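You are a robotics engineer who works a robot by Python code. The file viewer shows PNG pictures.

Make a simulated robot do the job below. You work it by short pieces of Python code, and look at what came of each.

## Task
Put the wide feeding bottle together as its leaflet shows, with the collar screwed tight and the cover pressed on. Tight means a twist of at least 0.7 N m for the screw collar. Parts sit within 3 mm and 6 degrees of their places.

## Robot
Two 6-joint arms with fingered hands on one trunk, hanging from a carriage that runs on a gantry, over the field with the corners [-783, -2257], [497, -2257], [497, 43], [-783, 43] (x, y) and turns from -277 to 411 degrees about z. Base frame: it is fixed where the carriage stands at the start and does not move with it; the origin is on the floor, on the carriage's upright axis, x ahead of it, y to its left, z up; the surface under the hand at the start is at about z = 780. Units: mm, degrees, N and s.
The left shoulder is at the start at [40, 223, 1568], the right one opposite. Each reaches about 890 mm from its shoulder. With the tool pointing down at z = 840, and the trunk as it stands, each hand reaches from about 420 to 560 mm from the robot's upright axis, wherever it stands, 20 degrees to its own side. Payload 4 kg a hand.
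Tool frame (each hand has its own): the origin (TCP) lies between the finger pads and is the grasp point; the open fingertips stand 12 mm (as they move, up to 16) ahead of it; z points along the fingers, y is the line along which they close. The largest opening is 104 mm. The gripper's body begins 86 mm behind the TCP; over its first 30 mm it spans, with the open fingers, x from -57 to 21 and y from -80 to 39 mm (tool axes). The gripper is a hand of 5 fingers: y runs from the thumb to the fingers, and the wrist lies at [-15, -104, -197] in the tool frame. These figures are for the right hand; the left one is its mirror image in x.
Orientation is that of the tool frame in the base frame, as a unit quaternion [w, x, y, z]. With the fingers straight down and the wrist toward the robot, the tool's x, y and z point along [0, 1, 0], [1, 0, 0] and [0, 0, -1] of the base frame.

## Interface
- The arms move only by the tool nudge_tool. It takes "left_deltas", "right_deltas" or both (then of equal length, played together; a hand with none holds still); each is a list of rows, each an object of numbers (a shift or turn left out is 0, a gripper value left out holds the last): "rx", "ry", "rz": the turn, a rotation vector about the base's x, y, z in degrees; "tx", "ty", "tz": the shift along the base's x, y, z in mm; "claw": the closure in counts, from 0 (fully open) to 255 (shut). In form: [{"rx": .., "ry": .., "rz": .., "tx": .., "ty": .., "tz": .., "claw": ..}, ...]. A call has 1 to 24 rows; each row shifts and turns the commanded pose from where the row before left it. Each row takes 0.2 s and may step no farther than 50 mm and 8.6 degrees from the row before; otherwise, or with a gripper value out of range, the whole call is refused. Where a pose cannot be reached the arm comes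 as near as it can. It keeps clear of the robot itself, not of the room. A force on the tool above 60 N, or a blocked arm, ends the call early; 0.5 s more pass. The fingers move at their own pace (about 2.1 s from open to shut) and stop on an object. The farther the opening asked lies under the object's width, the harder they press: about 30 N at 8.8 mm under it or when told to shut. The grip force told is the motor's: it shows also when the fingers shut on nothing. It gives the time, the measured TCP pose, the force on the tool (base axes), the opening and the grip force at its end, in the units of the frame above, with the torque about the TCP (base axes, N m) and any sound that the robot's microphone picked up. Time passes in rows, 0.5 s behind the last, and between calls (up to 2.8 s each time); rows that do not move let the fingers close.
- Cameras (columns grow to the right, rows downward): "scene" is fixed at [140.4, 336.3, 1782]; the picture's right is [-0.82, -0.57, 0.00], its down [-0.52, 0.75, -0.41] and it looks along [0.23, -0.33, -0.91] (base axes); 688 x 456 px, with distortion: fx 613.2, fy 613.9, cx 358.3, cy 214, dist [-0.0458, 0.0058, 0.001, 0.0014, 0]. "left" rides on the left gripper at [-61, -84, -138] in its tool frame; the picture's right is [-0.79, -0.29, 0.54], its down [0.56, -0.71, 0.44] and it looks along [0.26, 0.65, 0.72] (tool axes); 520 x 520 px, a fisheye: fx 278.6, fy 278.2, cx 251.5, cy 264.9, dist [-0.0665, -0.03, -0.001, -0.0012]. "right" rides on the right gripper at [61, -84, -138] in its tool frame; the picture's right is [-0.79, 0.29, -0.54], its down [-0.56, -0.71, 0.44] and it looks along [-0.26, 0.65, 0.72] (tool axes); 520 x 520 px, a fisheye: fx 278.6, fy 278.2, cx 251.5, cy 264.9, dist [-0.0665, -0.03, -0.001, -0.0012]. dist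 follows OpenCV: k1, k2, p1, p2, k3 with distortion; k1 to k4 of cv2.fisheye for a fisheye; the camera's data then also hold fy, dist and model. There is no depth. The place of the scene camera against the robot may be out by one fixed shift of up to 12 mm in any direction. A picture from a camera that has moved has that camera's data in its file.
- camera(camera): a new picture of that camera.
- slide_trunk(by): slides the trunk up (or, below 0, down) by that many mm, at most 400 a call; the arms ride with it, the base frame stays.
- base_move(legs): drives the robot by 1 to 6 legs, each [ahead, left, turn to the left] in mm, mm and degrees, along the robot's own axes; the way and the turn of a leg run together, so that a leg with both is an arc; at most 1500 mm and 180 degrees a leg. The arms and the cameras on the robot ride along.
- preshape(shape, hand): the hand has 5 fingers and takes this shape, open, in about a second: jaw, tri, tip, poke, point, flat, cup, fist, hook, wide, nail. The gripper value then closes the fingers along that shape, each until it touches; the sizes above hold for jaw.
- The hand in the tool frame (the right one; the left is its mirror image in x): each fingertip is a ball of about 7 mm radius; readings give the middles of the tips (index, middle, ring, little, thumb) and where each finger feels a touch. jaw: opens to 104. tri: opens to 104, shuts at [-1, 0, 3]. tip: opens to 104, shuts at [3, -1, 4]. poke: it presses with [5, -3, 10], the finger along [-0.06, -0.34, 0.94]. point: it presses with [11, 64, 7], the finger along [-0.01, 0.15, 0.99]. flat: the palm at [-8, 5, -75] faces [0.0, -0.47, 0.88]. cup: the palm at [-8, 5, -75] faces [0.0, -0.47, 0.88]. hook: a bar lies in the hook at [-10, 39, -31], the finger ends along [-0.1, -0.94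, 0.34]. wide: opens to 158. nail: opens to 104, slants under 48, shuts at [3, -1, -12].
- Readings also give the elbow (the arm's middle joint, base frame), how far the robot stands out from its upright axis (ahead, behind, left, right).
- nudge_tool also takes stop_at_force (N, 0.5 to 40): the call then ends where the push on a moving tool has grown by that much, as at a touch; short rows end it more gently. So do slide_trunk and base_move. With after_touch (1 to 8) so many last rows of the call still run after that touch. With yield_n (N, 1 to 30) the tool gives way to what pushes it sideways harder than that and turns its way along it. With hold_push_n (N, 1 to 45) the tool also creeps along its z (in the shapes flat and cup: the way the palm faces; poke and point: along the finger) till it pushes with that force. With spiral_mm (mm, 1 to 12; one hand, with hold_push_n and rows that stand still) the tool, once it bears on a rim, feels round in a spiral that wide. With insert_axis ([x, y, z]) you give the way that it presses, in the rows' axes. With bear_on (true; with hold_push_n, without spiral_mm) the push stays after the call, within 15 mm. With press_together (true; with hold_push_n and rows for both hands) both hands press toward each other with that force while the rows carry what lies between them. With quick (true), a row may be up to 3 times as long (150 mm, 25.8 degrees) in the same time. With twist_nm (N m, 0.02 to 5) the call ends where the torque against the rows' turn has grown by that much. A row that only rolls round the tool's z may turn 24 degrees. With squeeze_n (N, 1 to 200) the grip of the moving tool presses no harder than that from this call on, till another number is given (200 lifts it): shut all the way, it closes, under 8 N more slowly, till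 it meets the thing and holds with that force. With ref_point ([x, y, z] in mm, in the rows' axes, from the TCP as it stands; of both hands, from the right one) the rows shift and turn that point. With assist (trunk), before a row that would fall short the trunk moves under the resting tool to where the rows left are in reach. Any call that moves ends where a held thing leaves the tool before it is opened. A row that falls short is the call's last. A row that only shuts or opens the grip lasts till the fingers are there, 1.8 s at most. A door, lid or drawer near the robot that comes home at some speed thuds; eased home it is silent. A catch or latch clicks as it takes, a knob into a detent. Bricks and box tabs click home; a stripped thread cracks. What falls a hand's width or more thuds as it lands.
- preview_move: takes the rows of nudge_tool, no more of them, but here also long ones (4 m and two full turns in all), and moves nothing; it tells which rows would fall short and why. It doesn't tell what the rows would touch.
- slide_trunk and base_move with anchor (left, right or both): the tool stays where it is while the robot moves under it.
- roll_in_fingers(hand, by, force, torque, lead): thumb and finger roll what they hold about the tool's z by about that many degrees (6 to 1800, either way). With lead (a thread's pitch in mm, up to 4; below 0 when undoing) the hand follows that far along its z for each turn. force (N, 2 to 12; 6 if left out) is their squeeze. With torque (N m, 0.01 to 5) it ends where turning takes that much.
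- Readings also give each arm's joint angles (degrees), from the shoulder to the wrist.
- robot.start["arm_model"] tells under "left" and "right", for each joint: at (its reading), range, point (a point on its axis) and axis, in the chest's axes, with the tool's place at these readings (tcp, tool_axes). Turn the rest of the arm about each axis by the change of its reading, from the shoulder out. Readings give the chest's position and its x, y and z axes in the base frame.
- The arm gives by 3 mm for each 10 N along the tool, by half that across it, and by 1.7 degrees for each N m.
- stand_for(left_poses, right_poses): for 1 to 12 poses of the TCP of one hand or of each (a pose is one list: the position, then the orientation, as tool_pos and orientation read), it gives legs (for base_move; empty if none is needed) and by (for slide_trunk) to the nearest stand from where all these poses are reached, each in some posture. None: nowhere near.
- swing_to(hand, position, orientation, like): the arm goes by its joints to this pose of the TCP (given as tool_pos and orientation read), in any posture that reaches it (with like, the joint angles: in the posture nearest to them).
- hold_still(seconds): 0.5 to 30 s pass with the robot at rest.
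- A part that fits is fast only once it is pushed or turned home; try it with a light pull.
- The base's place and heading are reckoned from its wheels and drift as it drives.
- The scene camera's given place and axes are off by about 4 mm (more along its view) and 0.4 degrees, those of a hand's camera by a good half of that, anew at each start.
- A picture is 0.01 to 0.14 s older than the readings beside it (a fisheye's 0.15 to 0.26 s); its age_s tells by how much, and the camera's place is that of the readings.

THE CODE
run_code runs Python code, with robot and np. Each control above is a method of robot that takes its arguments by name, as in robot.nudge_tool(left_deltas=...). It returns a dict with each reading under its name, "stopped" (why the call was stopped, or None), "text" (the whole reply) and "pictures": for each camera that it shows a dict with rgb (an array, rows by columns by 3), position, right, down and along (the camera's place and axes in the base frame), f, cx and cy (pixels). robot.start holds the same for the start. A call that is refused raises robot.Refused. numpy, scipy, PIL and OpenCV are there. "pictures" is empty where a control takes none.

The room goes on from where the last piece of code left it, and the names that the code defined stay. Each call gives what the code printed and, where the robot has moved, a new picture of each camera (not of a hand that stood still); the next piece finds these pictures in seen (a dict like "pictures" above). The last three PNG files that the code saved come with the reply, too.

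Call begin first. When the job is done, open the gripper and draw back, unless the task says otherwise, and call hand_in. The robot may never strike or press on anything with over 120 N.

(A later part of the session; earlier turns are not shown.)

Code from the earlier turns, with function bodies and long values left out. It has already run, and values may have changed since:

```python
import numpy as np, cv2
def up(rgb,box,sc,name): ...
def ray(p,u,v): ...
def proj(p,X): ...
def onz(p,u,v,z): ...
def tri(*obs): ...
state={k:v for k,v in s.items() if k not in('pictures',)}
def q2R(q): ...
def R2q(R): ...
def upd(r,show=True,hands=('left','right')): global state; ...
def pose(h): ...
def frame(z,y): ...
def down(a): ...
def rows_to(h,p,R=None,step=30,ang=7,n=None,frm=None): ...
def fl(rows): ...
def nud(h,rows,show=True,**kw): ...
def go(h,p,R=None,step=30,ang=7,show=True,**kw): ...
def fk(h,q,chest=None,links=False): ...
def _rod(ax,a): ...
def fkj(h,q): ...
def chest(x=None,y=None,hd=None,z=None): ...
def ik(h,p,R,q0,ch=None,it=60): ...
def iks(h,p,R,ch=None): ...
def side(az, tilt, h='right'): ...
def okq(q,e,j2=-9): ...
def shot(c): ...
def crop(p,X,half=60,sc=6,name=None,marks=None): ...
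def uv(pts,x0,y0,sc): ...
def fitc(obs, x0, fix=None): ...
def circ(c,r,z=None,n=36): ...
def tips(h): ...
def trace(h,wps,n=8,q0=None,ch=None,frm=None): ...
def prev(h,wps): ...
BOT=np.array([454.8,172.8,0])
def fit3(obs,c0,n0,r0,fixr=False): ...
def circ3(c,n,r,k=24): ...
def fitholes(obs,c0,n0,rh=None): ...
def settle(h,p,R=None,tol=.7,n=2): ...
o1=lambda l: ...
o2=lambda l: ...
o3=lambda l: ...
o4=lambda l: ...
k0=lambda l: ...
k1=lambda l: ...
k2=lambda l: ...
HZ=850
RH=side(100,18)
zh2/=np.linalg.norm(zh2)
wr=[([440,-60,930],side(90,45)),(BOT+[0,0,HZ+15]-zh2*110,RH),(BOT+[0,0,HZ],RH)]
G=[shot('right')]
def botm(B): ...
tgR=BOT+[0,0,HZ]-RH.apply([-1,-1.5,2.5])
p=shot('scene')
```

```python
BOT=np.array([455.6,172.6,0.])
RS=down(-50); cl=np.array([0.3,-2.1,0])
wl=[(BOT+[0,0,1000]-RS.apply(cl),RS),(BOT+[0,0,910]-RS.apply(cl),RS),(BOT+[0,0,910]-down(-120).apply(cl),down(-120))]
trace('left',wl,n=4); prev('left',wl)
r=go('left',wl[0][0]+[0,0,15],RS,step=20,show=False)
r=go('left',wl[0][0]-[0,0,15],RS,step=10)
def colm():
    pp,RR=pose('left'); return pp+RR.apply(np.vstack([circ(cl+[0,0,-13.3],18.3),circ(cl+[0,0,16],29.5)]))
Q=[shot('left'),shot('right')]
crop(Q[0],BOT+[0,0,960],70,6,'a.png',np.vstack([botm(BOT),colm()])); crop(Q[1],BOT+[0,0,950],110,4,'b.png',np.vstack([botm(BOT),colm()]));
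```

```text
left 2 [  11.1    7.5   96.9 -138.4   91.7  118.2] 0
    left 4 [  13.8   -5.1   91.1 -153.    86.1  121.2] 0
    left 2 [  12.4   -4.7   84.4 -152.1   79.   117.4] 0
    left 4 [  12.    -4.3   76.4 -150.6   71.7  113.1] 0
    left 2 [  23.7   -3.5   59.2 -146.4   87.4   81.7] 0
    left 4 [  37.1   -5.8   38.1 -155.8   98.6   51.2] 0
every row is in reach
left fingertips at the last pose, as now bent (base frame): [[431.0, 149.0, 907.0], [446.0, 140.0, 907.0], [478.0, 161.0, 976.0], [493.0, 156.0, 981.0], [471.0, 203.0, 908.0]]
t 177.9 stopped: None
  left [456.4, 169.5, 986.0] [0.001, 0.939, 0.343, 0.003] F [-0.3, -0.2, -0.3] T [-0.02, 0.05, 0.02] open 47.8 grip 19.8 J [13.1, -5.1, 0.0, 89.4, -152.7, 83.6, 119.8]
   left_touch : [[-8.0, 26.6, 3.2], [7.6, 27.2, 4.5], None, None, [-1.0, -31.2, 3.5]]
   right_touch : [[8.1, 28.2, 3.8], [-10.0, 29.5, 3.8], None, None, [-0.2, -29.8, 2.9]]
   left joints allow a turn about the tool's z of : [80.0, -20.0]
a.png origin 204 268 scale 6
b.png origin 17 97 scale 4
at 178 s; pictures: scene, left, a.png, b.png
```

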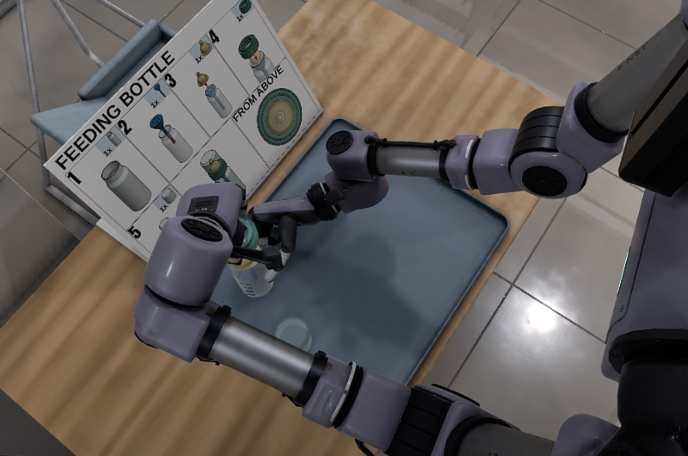

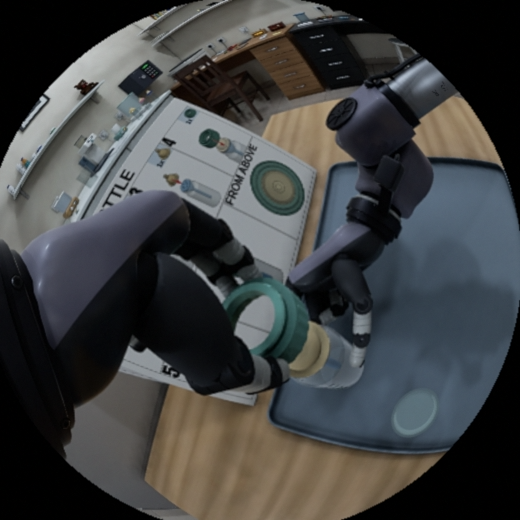

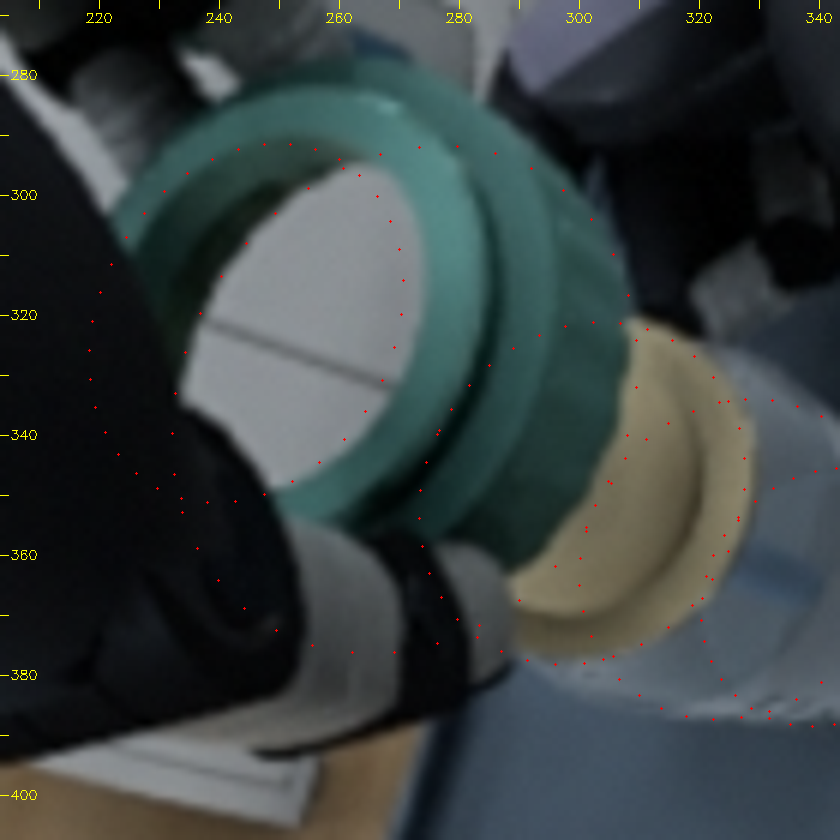

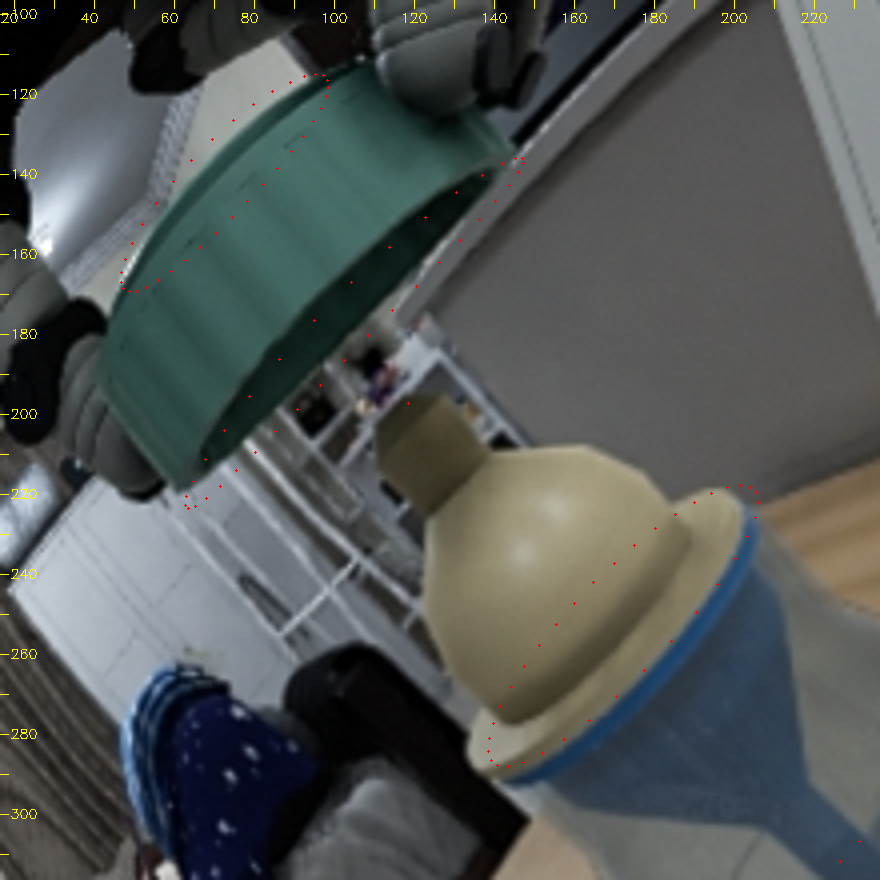

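```python
r=nud('left',[dict(tx=0.5,ty=1.5,tz=-5)]+[dict(tz=-5)]*6,stop_at_force=2)
Q=[shot('left'),shot('right')]
crop(Q[0],BOT+[0,0,940],60,8,'a.png'); crop(Q[1],BOT+[0,0,935],80,6,'b.png');
```

```text
t 179.7 stopped: None
  left [458.2, 171.1, 950.2] [0.001, 0.939, 0.343, 0.003] F [-0.6, 0.1, -0.9] T [-0.02, 0.0, -0.01] open 47.8 grip 19.9 J [12.3, -4.8, 0.0, 83.8, -151.9, 78.0, 116.7]
   left_touch : [[-7.3, 26.3, 3.5], [8.4, 27.1, 4.5], None, None, [0.0, -31.5, 3.3]]
   right_touch : [[8.0, 28.0, 3.6], [-9.8, 28.2, 3.7], None, None, [0.2, -30.0, 3.4]]
   left joints allow a turn about the tool's z of : [80.0, -20.0]
a.png origin 206 271 scale 8
b.png origin 67 147 scale 6
at 180 s; pictures: scene, left, a.png, b.png
```

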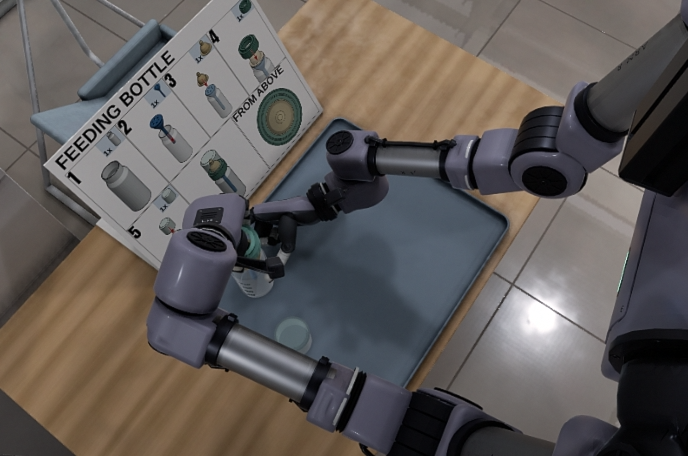

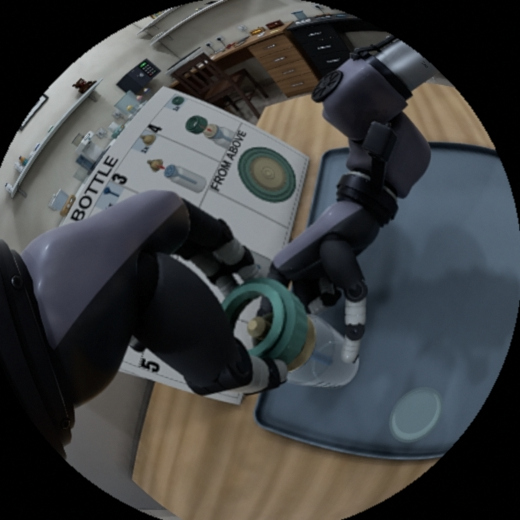

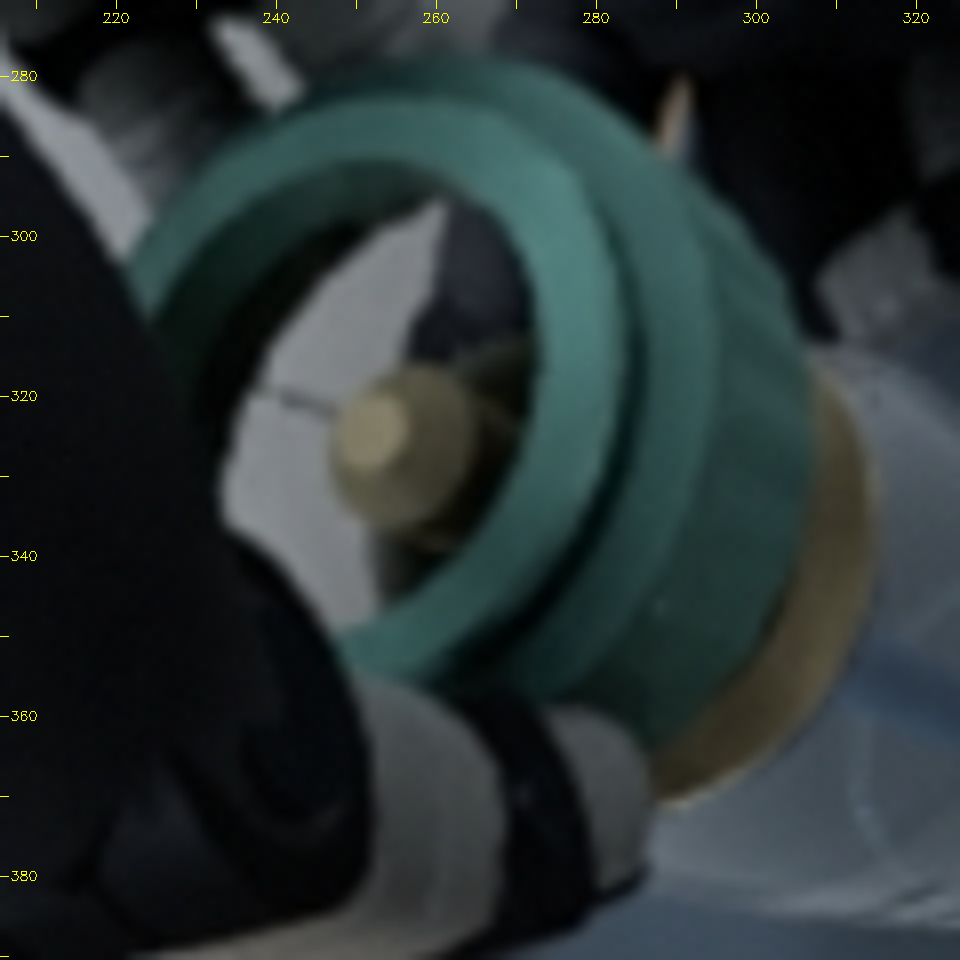

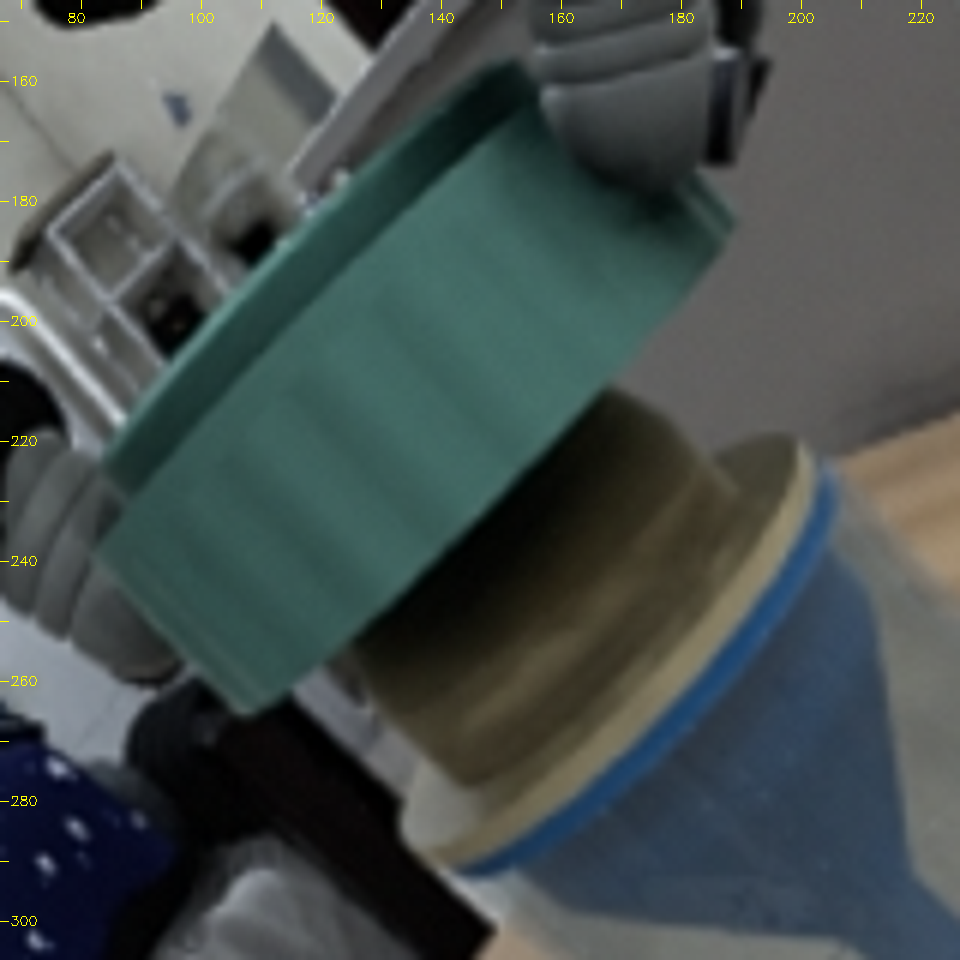

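```python
def azs(p,pts): return np.array([np.degrees(np.arctan2(*ray(p,u,v)[1][[1,0]])) for u,v in pts])
q1=lambda l: uv(l,67,147,6); q0=lambda l: uv(l,206,271,8)
def cyl(p,L,Rr,rad):
    a=azs(p,L).max(); b=azs(p,Rr).min(); d=rad/np.sin(np.radians(a-b)/2); m=np.radians(a+b)/2
    return (p['position'][:2]+d*np.array([np.cos(m),np.sin(m)])).round(1),round((a+b)/2,2),round(d,1)
print(Q[1]['position'],Q[0]['position'])
print('collar',cyl(Q[1],q1([(98,552),(160,625),(232,710)]),q1([(700,178),(737,222)]),29.5))
print('flange',cyl(Q[1],q1([(399,820),(405,843),(420,858)]),q1([(790,433),(808,445),(817,462)]),24.5))
print('vent',cyl(Q[1],q1([(450,870),(470,878)]),q1([(828,464),(838,480)]),24.5))
pp,RR=pose('left')
print('hole L',fitc([(Q[0],q0([(152,325),(240,205),(370,157),(480,195),(535,300),(535,420),(480,540),(400,603),(340,630)]))],[455,172,963,18.3],{2:pp[2]+13.3}))
print('hole L free z',fitc([(Q[0],q0([(152,325),(240,205),(370,157),(480,195),(535,300),(535,420),(480,540),(400,603),(340,630)]))],[455,172,963,18.3],{3:18.3}))
print('nipple L',onz(Q[0],*q0([(372,430)])[0],957))
print('flange L',fitc([(Q[0],q0([(830,372),(870,450),(878,530),(850,660),(780,750),(680,808)]))],[455,172,917,24.5],{2:917,3:24.5}))
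# heights in right camera (near edge)
def zat(p,u,v,c,rad):
    o,d=ray(p,u,v); h=np.hypot(*d[:2]); e=d[:2]/h; w=np.array(c[:2])-o[:2]; t=w@e; s=t-np.sqrt(max(rad**2-(w@w-t*t),0)); return round(o[2]+d[2]/h*s,1)
c=[456,172.5]
print('collar bottom',[zat(Q[1],*u,c,29.5) for u in q1([(300,680),(480,520),(660,322)])],'skirt top',[zat(Q[1],*u,c,29.5) for u in q1([(160,470),(310,290),(470,150)])])
print('flange top',[zat(Q[1],*u,c,24.5) for u in q1([(520,810),(650,690),(770,550)])],'vent bottom',[zat(Q[1],*u,c,24.5) for u in q1([(560,840),(690,725),(800,590)])])
```

```text
[393.7  47.  953.8] [ 355.3  194.7 1090.1]
collar (array([456.7, 172.7]), np.float64(63.36), np.float64(140.6))
flange (array([453.6, 173.5]), np.float64(64.65), np.float64(139.9))
vent (array([455.1, 175.3]), np.float64(64.41), np.float64(142.2))
hole L (array([456.4, 171.4, 963.5,  18.6]), 0.2)
hole L free z (array([454.6, 171.8, 965.7,  18.3]), 0.2)
nipple L [455.77224767 172.37028601 957.        ]
flange L (array([454.5, 172.9, 917. ,  24.5]), 0.14)
collar bottom [np.float64(938.1), np.float64(937.4), np.float64(937.6)] skirt top [np.float64(956.4), np.float64(957.1), np.float64(956.4)]
flange top [np.float64(918.2), np.float64(918.9), np.float64(919.0)] vent bottom [np.float64(914.3), np.float64(914.8), np.float64(915.2)]
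at 180 s; pictures: none, as the robot has not moved
```

```python
r=nud('left',[dict(tx=-2.3,ty=1.5,tz=-2)]+[dict(tz=-3)]*4,stop_at_force=2)
Q=[shot('left'),shot('right')]
crop(Q[0],BOT+[0,0,935],60,8,'a.png'); crop(Q[1],BOT+[0,0,925],80,6,'b.png');
```

```text
t 181.1 stopped: None
  left [454.5, 173.4, 937.7] [0.001, 0.939, 0.343, 0.003] F [0.6, 1.3, 0.5] T [0.01, -0.03, -0.01] open 47.8 grip 19.5 J [11.7, -4.3, 0.0, 81.9, -151.1, 75.9, 115.5]
   left_touch : [[-8.1, 26.4, 3.9], [7.5, 26.8, 4.5], None, None, [0.9, -31.1, 2.9]]
   right_touch : [[8.3, 28.0, 4.1], [-10.1, 27.4, 3.6], None, None, [-0.1, -30.3, 3.1]]
   left joints allow a turn about the tool's z of : [80.0, -20.0]
a.png origin 193 262 scale 8
b.png origin 80 161 scale 6
at 181 s; pictures: scene, left, a.png, b.png
```

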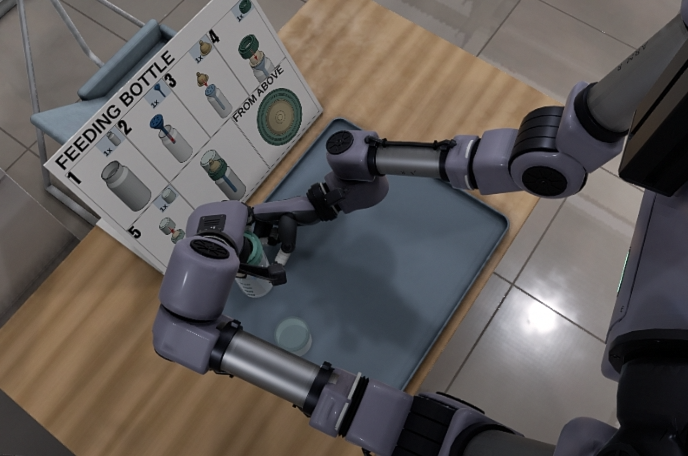

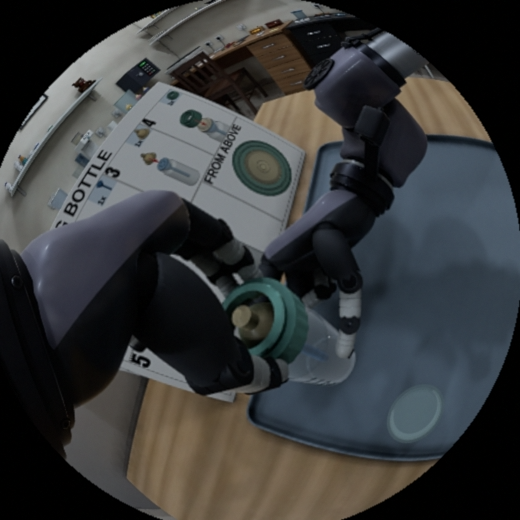

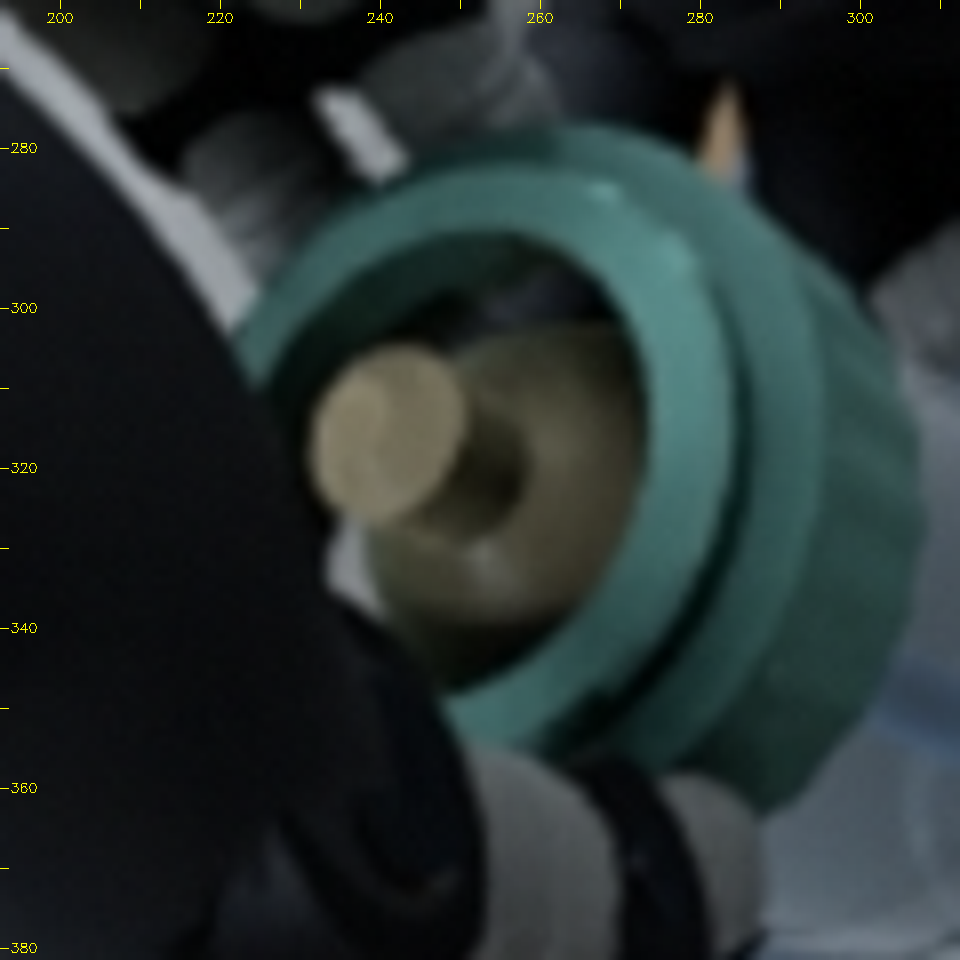

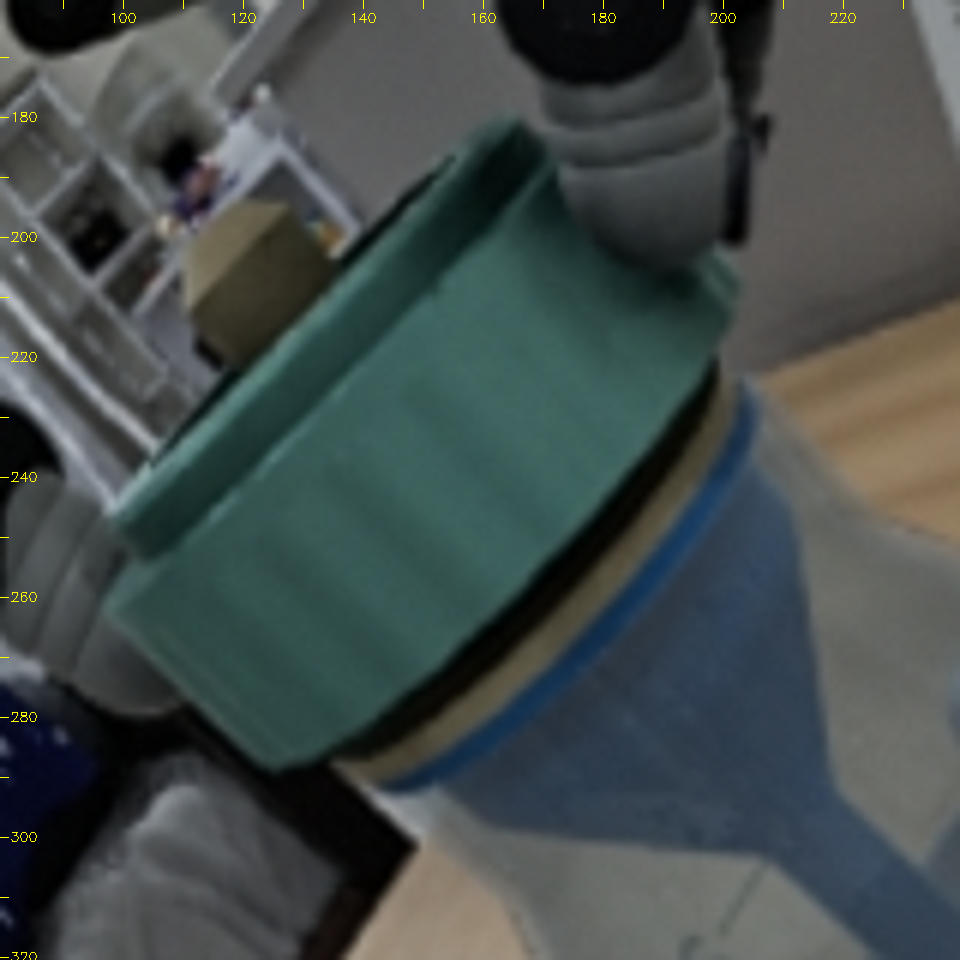

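```python
q1=lambda l: uv(l,80,161,6); q0=lambda l: uv(l,193,262,8)
print('collar',cyl(Q[1],q1([(102,612),(190,705),(265,767)]),q1([(718,252),(741,290)]),29.5))
print('vent',cyl(Q[1],q1([(372,786),(392,794)]),q1([(750,380),(760,396)]),24.5))
print('flange left az',azs(Q[1],q1([(332,768),(350,782)])))
pp,RR=pose('left')
print('hole L',fitc([(Q[0],q0([(262,392),(350,280),(480,230),(590,270),(645,370),(640,490),(590,600),(510,675),(450,698)]))],[455,172,950,18.3],{2:pp[2]+13.3}))
print('nipple L',onz(Q[0],*q0([(350,415)])[0],957),onz(Q[0],*q0([(388,432)])[0],952.5))
r=nud('left',[dict(tz=-1.5)]*20,stop_at_force=3)
Q=[shot('left'),shot('right')]
crop(Q[0],BOT+[0,0,925],60,8,'a.png'); crop(Q[1],BOT+[0,0,920],80,6,'b.png');
```

```text
collar (array([454.2, 173.7]), np.float64(64.48), np.float64(140.4))
vent (array([455.1, 175.3]), np.float64(64.41), np.float64(142.2))
flange left az [74.81431081 74.75478041]
hole L (array([449.4, 174.5, 951. ,  17.9]), 0.07)
nipple L [452.60603848 173.29194457 957.        ] [452.60333445 173.11100972 952.5       ]
t 184.1 stopped: stopped in row 12 (left hand): the force on the tool changed by as much as was asked; the commanded pose now lies on the row's line, as far along as the tool got
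  left [455.0, 171.4, 922.8] [0.002, 0.94, 0.342, 0.003] F [-0.2, -0.8, 0.3] T [-0.06, -0.01, -0.03] open 47.8 grip 19.9 J [11.7, -4.2, 0.0, 79.3, -150.6, 73.6, 114.1]
   left_touch : [[-8.0, 25.9, 4.2], [7.9, 27.0, 4.1], None, None, [-1.1, -30.1, 2.5]]
   right_touch : [[7.6, 27.7, 3.6], [-9.8, 28.6, 4.0], None, None, [0.1, -29.6, 3.0]]
   left joints allow a turn about the tool's z of : [80.0, -20.0]
   stopped in row 12 (left hand) : the force on the tool changed by as much as was asked; the commanded pose now lies on the row's line, as far along as the tool got
a.png origin 193 260 scale 8
b.png origin 86 167 scale 6
at 184 s; pictures: scene, left, a.png, b.png
```

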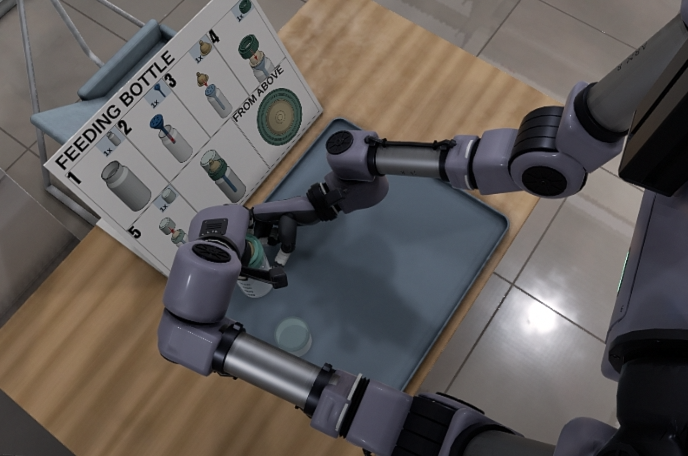

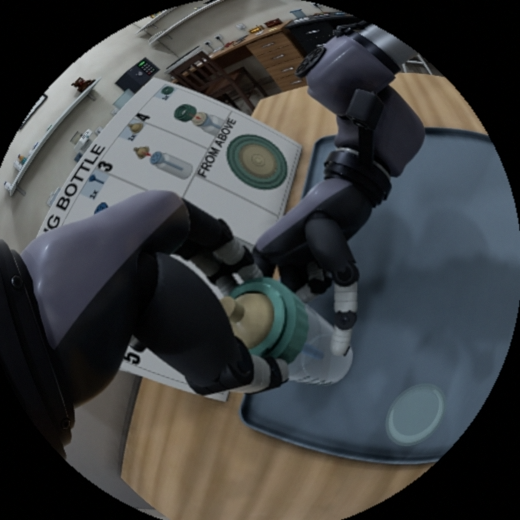

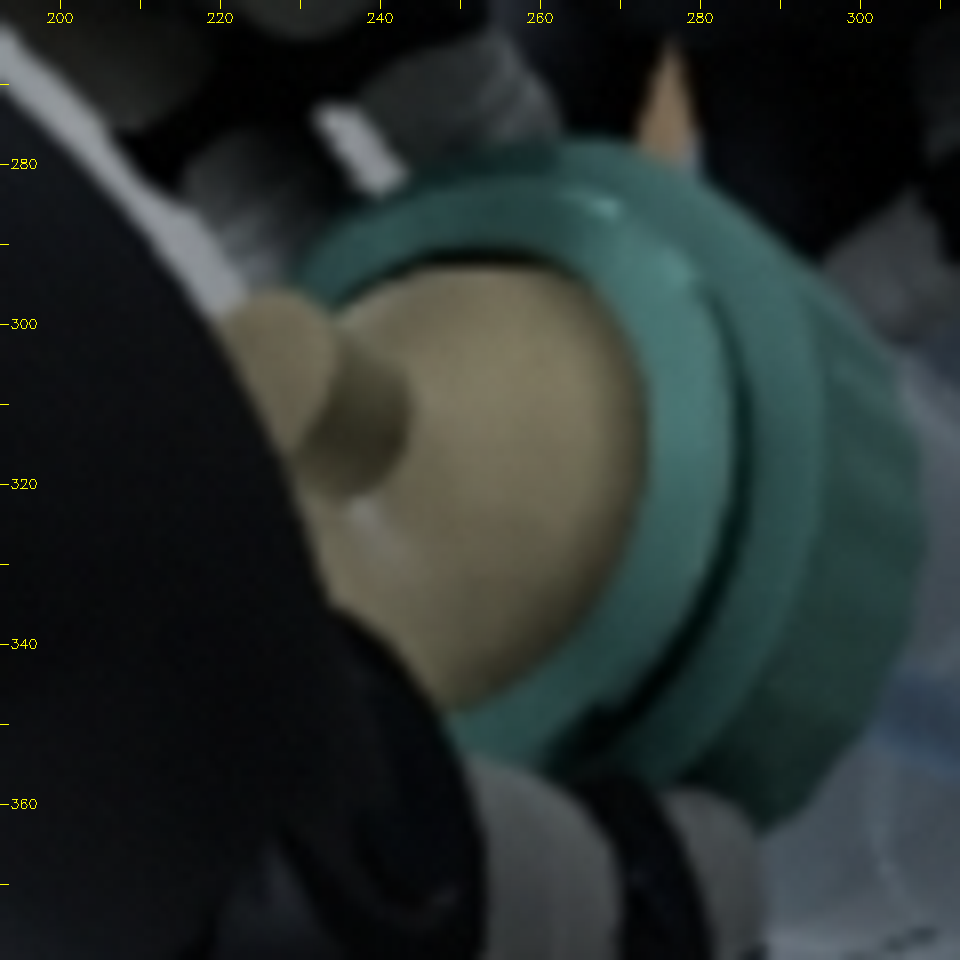

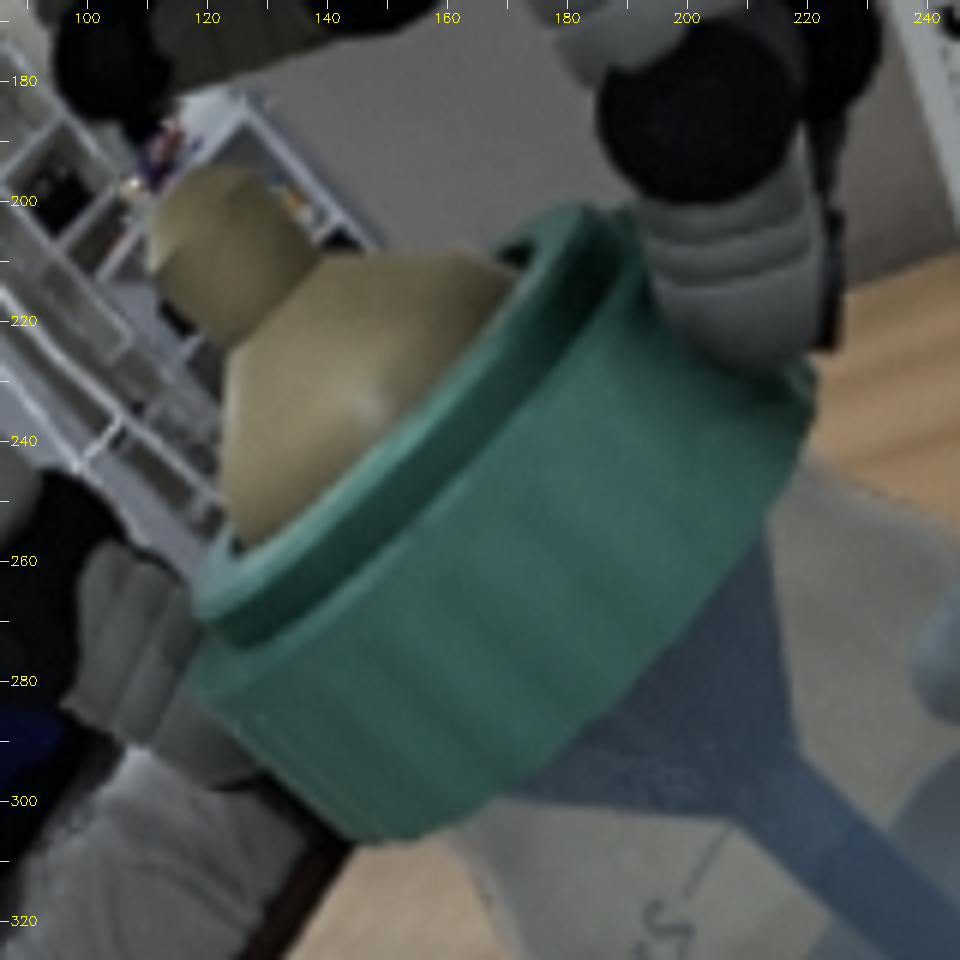

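```python
def hs(t=0.6):
    r=robot.hold_still(seconds=t); upd(r,False)
    print('  L',r['left_tool_pos'],'F',r.get('left_mean force'),'T',r['left_ft_torque'],'| R',r['right_tool_pos'],'F',r.get('right_mean force'),'T',r['right_ft_torque'],{k:v for k,v in r.items() if 'sound' in k}); return r
hs()
r=nud('left',[dict(tz=-0.7)]*12,stop_at_force=6); hs()
Q=[shot('right')]; crop(Q[0],BOT+[0,0,920],80,6,'b.png');
```

```text
L [455.0, 171.4, 922.8] F [0.06, -0.42, 0.63] T [-0.02, -0.01, 0.01] | R [457.5, 171.8, 850.3] F [-0.2, 0.0, -0.23] T [0.0, -0.01, -0.01] {}
t 186.3 stopped: stopped in row 6 (left hand): the force on the tool changed by as much as was asked; the commanded pose now lies on the row's line, as far along as the tool got
  left [457.4, 171.6, 923.6] [0.001, 0.94, 0.341, 0.003] F [-0.9, 0.3, 0.9] T [0.0, -0.02, -0.06] open 47.4 grip 19.9 J [11.8, -4.3, 0.0, 79.1, -150.7, 73.6, 114.1]
   left_touch : [[-8.3, 26.4, 4.2], [7.5, 26.9, 4.3], None, None, [-1.1, -30.5, 3.5]]
   right_touch : [[8.4, 28.3, 4.0], [-9.7, 28.2, 4.3], None, None, [0.7, -30.3, 2.7]]
   left joints allow a turn about the tool's z of : [80.0, -20.0]
   stopped in row 6 (left hand) : the force on the tool changed by as much as was asked; the commanded pose now lies on the row's line, as far along as the tool got
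  L [454.6, 171.5, 922.0] F [0.35, 0.04, 0.69] T [-0.03, -0.01, -0.06] | R [457.1, 171.8, 850.3] F [0.15, 0.14, -0.17] T [0.02, -0.03, 0.05] {}
b.png origin 87 166 scale 6
at 187 s; pictures: scene, b.png
```

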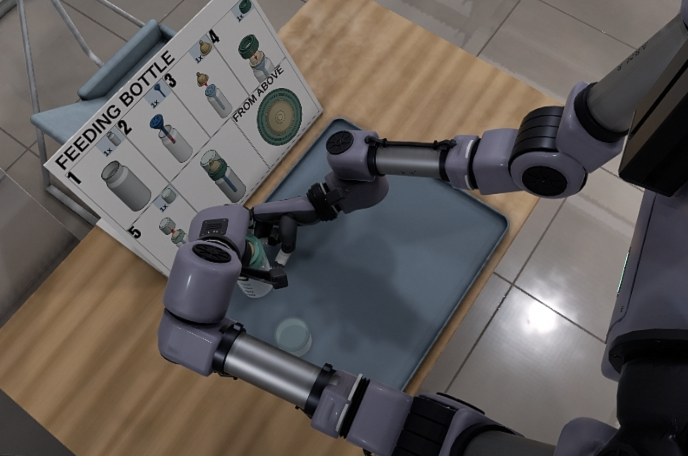

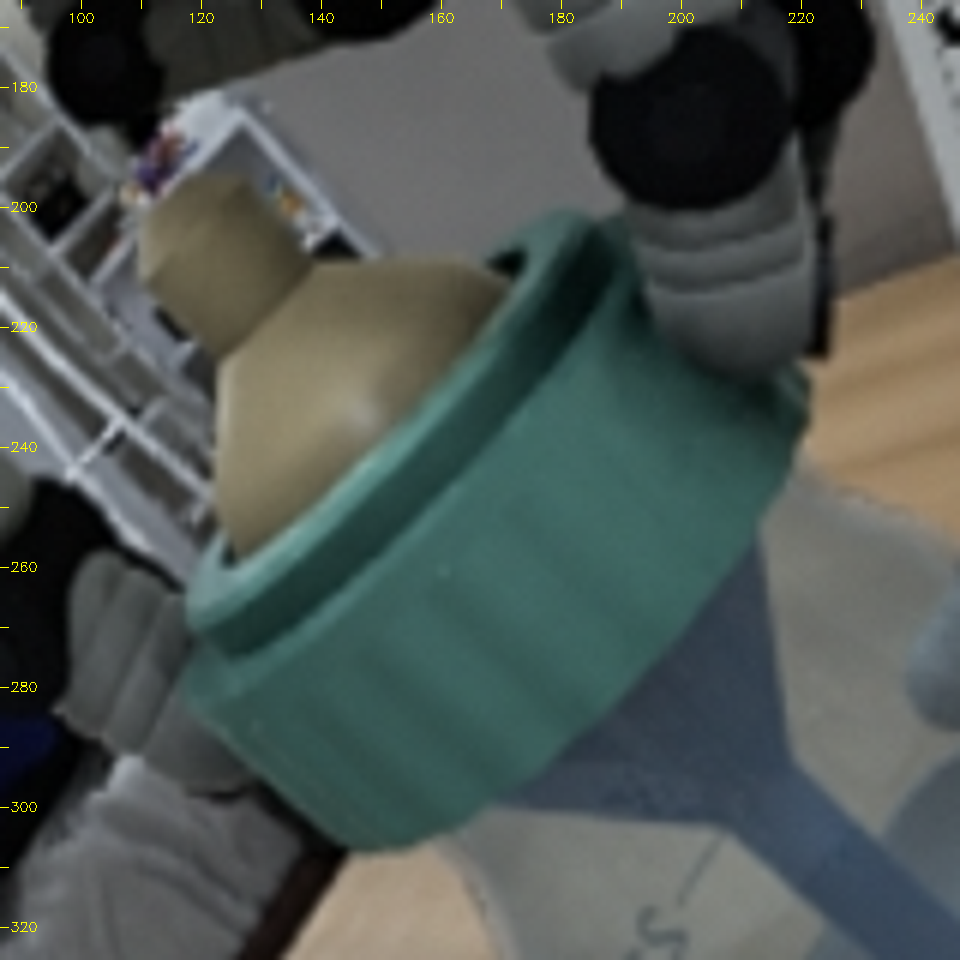

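```python
def yaw(h='left'):
    y=pose(h)[1].apply([0,1,0]); return np.degrees(np.arctan2(y[1],y[0]))
def turn(deg,step=5,push=5,tw=0.4):
    n=int(np.ceil(abs(deg)/step)); ref=[float(v) for v in pose('left')[1].apply(cl)]
    y0=yaw(); kw=dict(ref_point=ref,twist_nm=tw)
    if push: kw['hold_push_n']=push
    r=nud('left',[dict(rz=-deg/n)]*n,**kw); print('  turned',round(y0-yaw(),1),'R T',r['right_ft_torque'],'R F',r['right_force']); return r
r=turn(68); print(r['text'][-900:])
Q=[shot('right')]; crop(Q[0],BOT+[0,0,920],80,6,'b.png');
```

```text
t 190.1 stopped: None
  left [453.8, 173.1, 921.6] [0.004, 0.971, -0.24, 0.003] F [-0.8, -0.1, 3.5] T [-0.04, 0.01, 0.06] open 47.4 grip 19.7 J [35.0, -5.4, 0.0, 43.6, -154.2, 101.0, 54.1]
   left_touch : [[-8.3, 26.8, 3.6], [8.0, 25.4, 4.7], None, None, [-0.3, -31.9, 3.5]]
   right_touch : [[8.1, 28.1, 3.9], [-10.4, 27.9, 3.5], None, None, [-0.7, -29.7, 2.9]]
   left joints allow a turn about the tool's z of : [20.0, -90.0]
  turned 67.6 R T [0.01, -0.05, -0.04] R F [-1.0, -0.1, 0.3]
, -5.4, 0.0, 43.6, -154.2, 101.0, 54.1]
left_elbow: [203.2, 270.6, 1176.5]
right_tool_pos: [457.8, 171.8, 850.4]
right_orientation: [-0.449, 0.524, 0.618, 0.378]
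right_force: [-1.0, -0.1, 0.3]
right_ft_torque: [0.01, -0.05, -0.04]
right_opening: 45.6
right_finger_force: 27.9
right_shape: tri
right_fingertips: [[8.2, 32.1, 2.9], [-10.0, 31.2, 4.6], [-26.6, -5.5, -65.9], [-43.5, -6.8, -70.3], [0.1, -34.8, 2.4]]
right_touch: [[8.1, 28.1, 3.9], [-10.4, 27.9, 3.5], -, -, [-0.7, -29.7, 2.9]]
right_joint angles: [10.4, -7.5, 0.0, 55.1, 86.3, -43.0, -30.9]
right_elbow: [153.7, -113.5, 1111.6]
left joints allow a turn about the tool's z of: [20.0, -90.0]
trunk travel left (down, up): [-613.0, 187.0]
robot x, y, heading: [-7.9, 35.1, 12.2]
stands out: [609.0, 94.0, 283.0, 285.0]
chest position: [-9.9, 33.9, 1440.2]
chest axes: [[0.9785, 0.2061, 0.0002], [-0.2061, 0.9785, 0.0], [-0.0002, 0.0, 1.0]]
b.png origin 85 169 scale 6
at 190 s; pictures: scene, left, b.png
```

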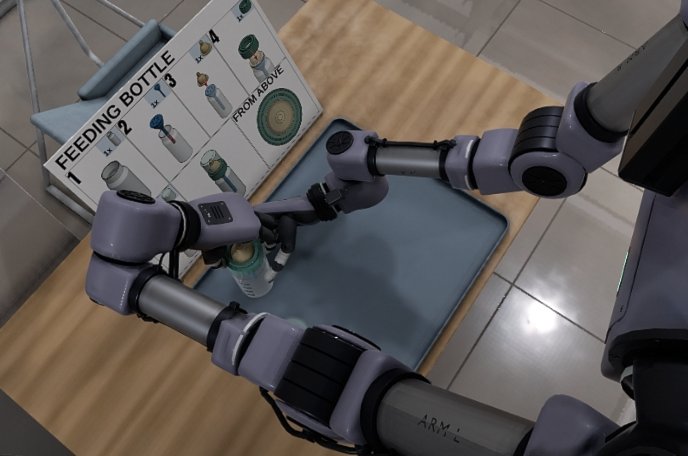

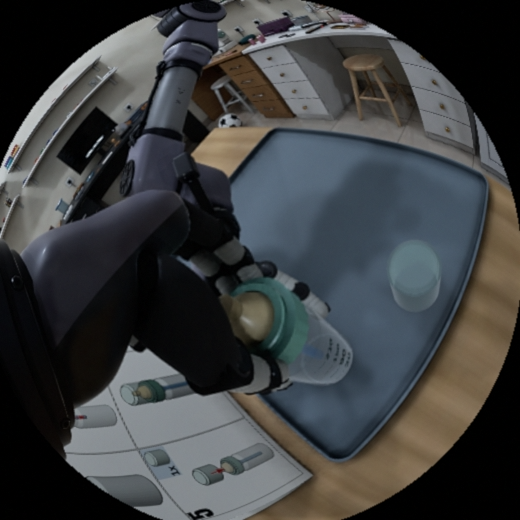

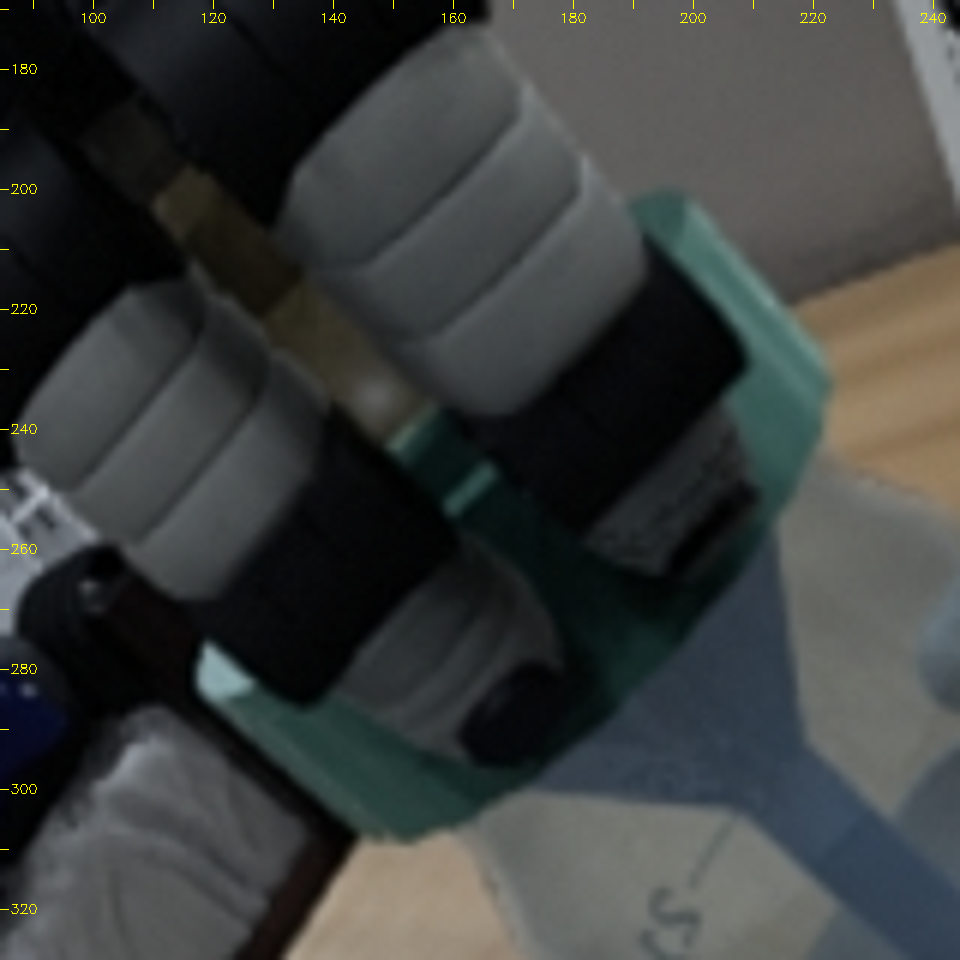

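```python
def back(to=-42,z=None):
    nud('left',[dict(claw=72)],show=False)
    d=to-yaw(); n=int(np.ceil(abs(d)/8)); dz=0 if z is None else z-pose('left')[0][2]
    nud('left',[dict(rz=d/n,tz=dz/n)]*n,show=False,ref_point=[float(v) for v in pose('left')[1].apply(cl)])
    pp,RR=pose('left'); print('back at',pp,'centre',(pp+RR.apply(cl)).round(1),'yaw',round(yaw(),1),state['stopped'])
def colz(p=None):
    # height of the collar's lower edge against the blue funnel, right camera
    p=p or shot('right'); im=np.asarray(p['rgb']).astype(np.float32); out=[]
    C=np.array([454.7,173.5]); a0=np.arctan2(*(p['position'][:2]-C)[::-1])
    for da in (-20,-10,0,10,20):
        zs=np.arange(890,916,.1); a=a0+np.radians(da)
        X=np.stack([np.full_like(zs,C[0]+29.5*np.cos(a)),np.full_like(zs,C[1]+29.5*np.sin(a)),zs],1); m=proj(p,X).astype(np.float32)
        c=cv2.remap(im,m[:,:1],m[:,1:],cv2.INTER_LINEAR)[:,0]; g=(c[:,1]-c[:,2])/(c.sum(1)+10)
        g=np.convolve(g,np.ones(7)/7,'same'); d=g[14:-4]-g[4:-14]; out.append(round(float(zs[9+np.argmax(d)]),1))
    return out
print('before',colz(Q[0]))
tot=68
for i in range(2):
    back(z=922.0-0.5*i); print('collar z',colz())
    nud('left',[dict(claw=255),{}],show=False,squeeze_n=25); hs()
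    y0=yaw(); r=turn(76); tot+=y0-yaw(); print('total',tot)
    if r['stopped']: break
back(z=921); p=shot('right'); print('collar z',colz(p)); crop(p,BOT+[0,0,920],80,6,'b.png');
```

```text
before [909.4, 909.0, 908.6, 909.0, 908.6]
back at [455.2 172.8 921. ] centre [453.8 174.4 921. ] yaw -42.1 None
collar z [908.1, 907.6, 907.6, 907.7, 907.3]
  L [454.0, 171.8, 920.3] F [-0.29, -0.41, 0.0] T [0.02, 0.02, 0.0] | R [457.7, 171.9, 850.5] F [0.24, 0.57, 1.18] T [0.0, 0.01, -0.01] {}
t 200.0 stopped: None
  left [454.4, 173.2, 918.9] [0.001, 0.971, -0.241, 0.005] F [-0.8, 2.7, 5.4] T [0.03, -0.02, 0.08] open 45.5 grip 24.6 J [35.0, -5.5, 0.0, 43.3, -154.6, 100.3, 53.9]
   left_touch : [[-7.1, 25.8, 3.5], [9.3, 27.1, 4.6], None, None, [0.8, -31.1, 3.3]]
   right_touch : [[8.2, 27.7, 3.8], [-9.8, 27.4, 4.0], None, None, [0.3, -30.3, 2.6]]
   left joints allow a turn about the tool's z of : [20.0, -90.0]
  turned 75.7 R T [0.02, 0.0, -0.05] R F [0.9, -2.6, 0.0]
total 143.67427726540578
back at [457.1 173.3 919.5] centre [455.7 174.9 919.5] yaw -41.9 None
collar z [907.3, 906.7, 906.6, 906.6, 906.4]
  L [457.1, 173.5, 919.3] F [-0.35, 0.65, 0.09] T [0.04, 0.03, 0.07] | R [456.5, 170.7, 851.5] F [0.64, -0.85, 0.24] T [0.01, -0.01, -0.02] {}
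t 211.1 stopped: None
  left [453.6, 172.2, 916.6] [0.0, 0.97, -0.244, 0.003] F [0.0, 2.2, 4.6] T [-0.01, -0.03, 0.06] open 45.9 grip 25.1 J [35.4, -5.5, 0.0, 42.4, -154.7, 100.0, 53.4]
   left_touch : [[-8.6, 26.7, 4.0], [7.8, 27.3, 3.8], None, None, [-0.9, -30.8, 3.0]]
   right_touch : [[8.0, 28.0, 3.7], [-10.1, 28.5, 3.8], None, None, [0.0, -30.4, 3.4]]
   left joints allow a turn about the tool's z of : [20.0, -90.0]
  turned 76.1 R T [0.04, -0.02, -0.06] R F [0.1, -1.7, 0.1]
total 219.81456735236918
back at [457.1 171.5 920. ] centre [455.7 173.1 920. ] yaw -42.0 None
collar z [906.4, 906.2, 905.7, 906.0, 905.5]
b.png origin 83 168 scale 6
at 215 s; pictures: scene, left, b.png
```

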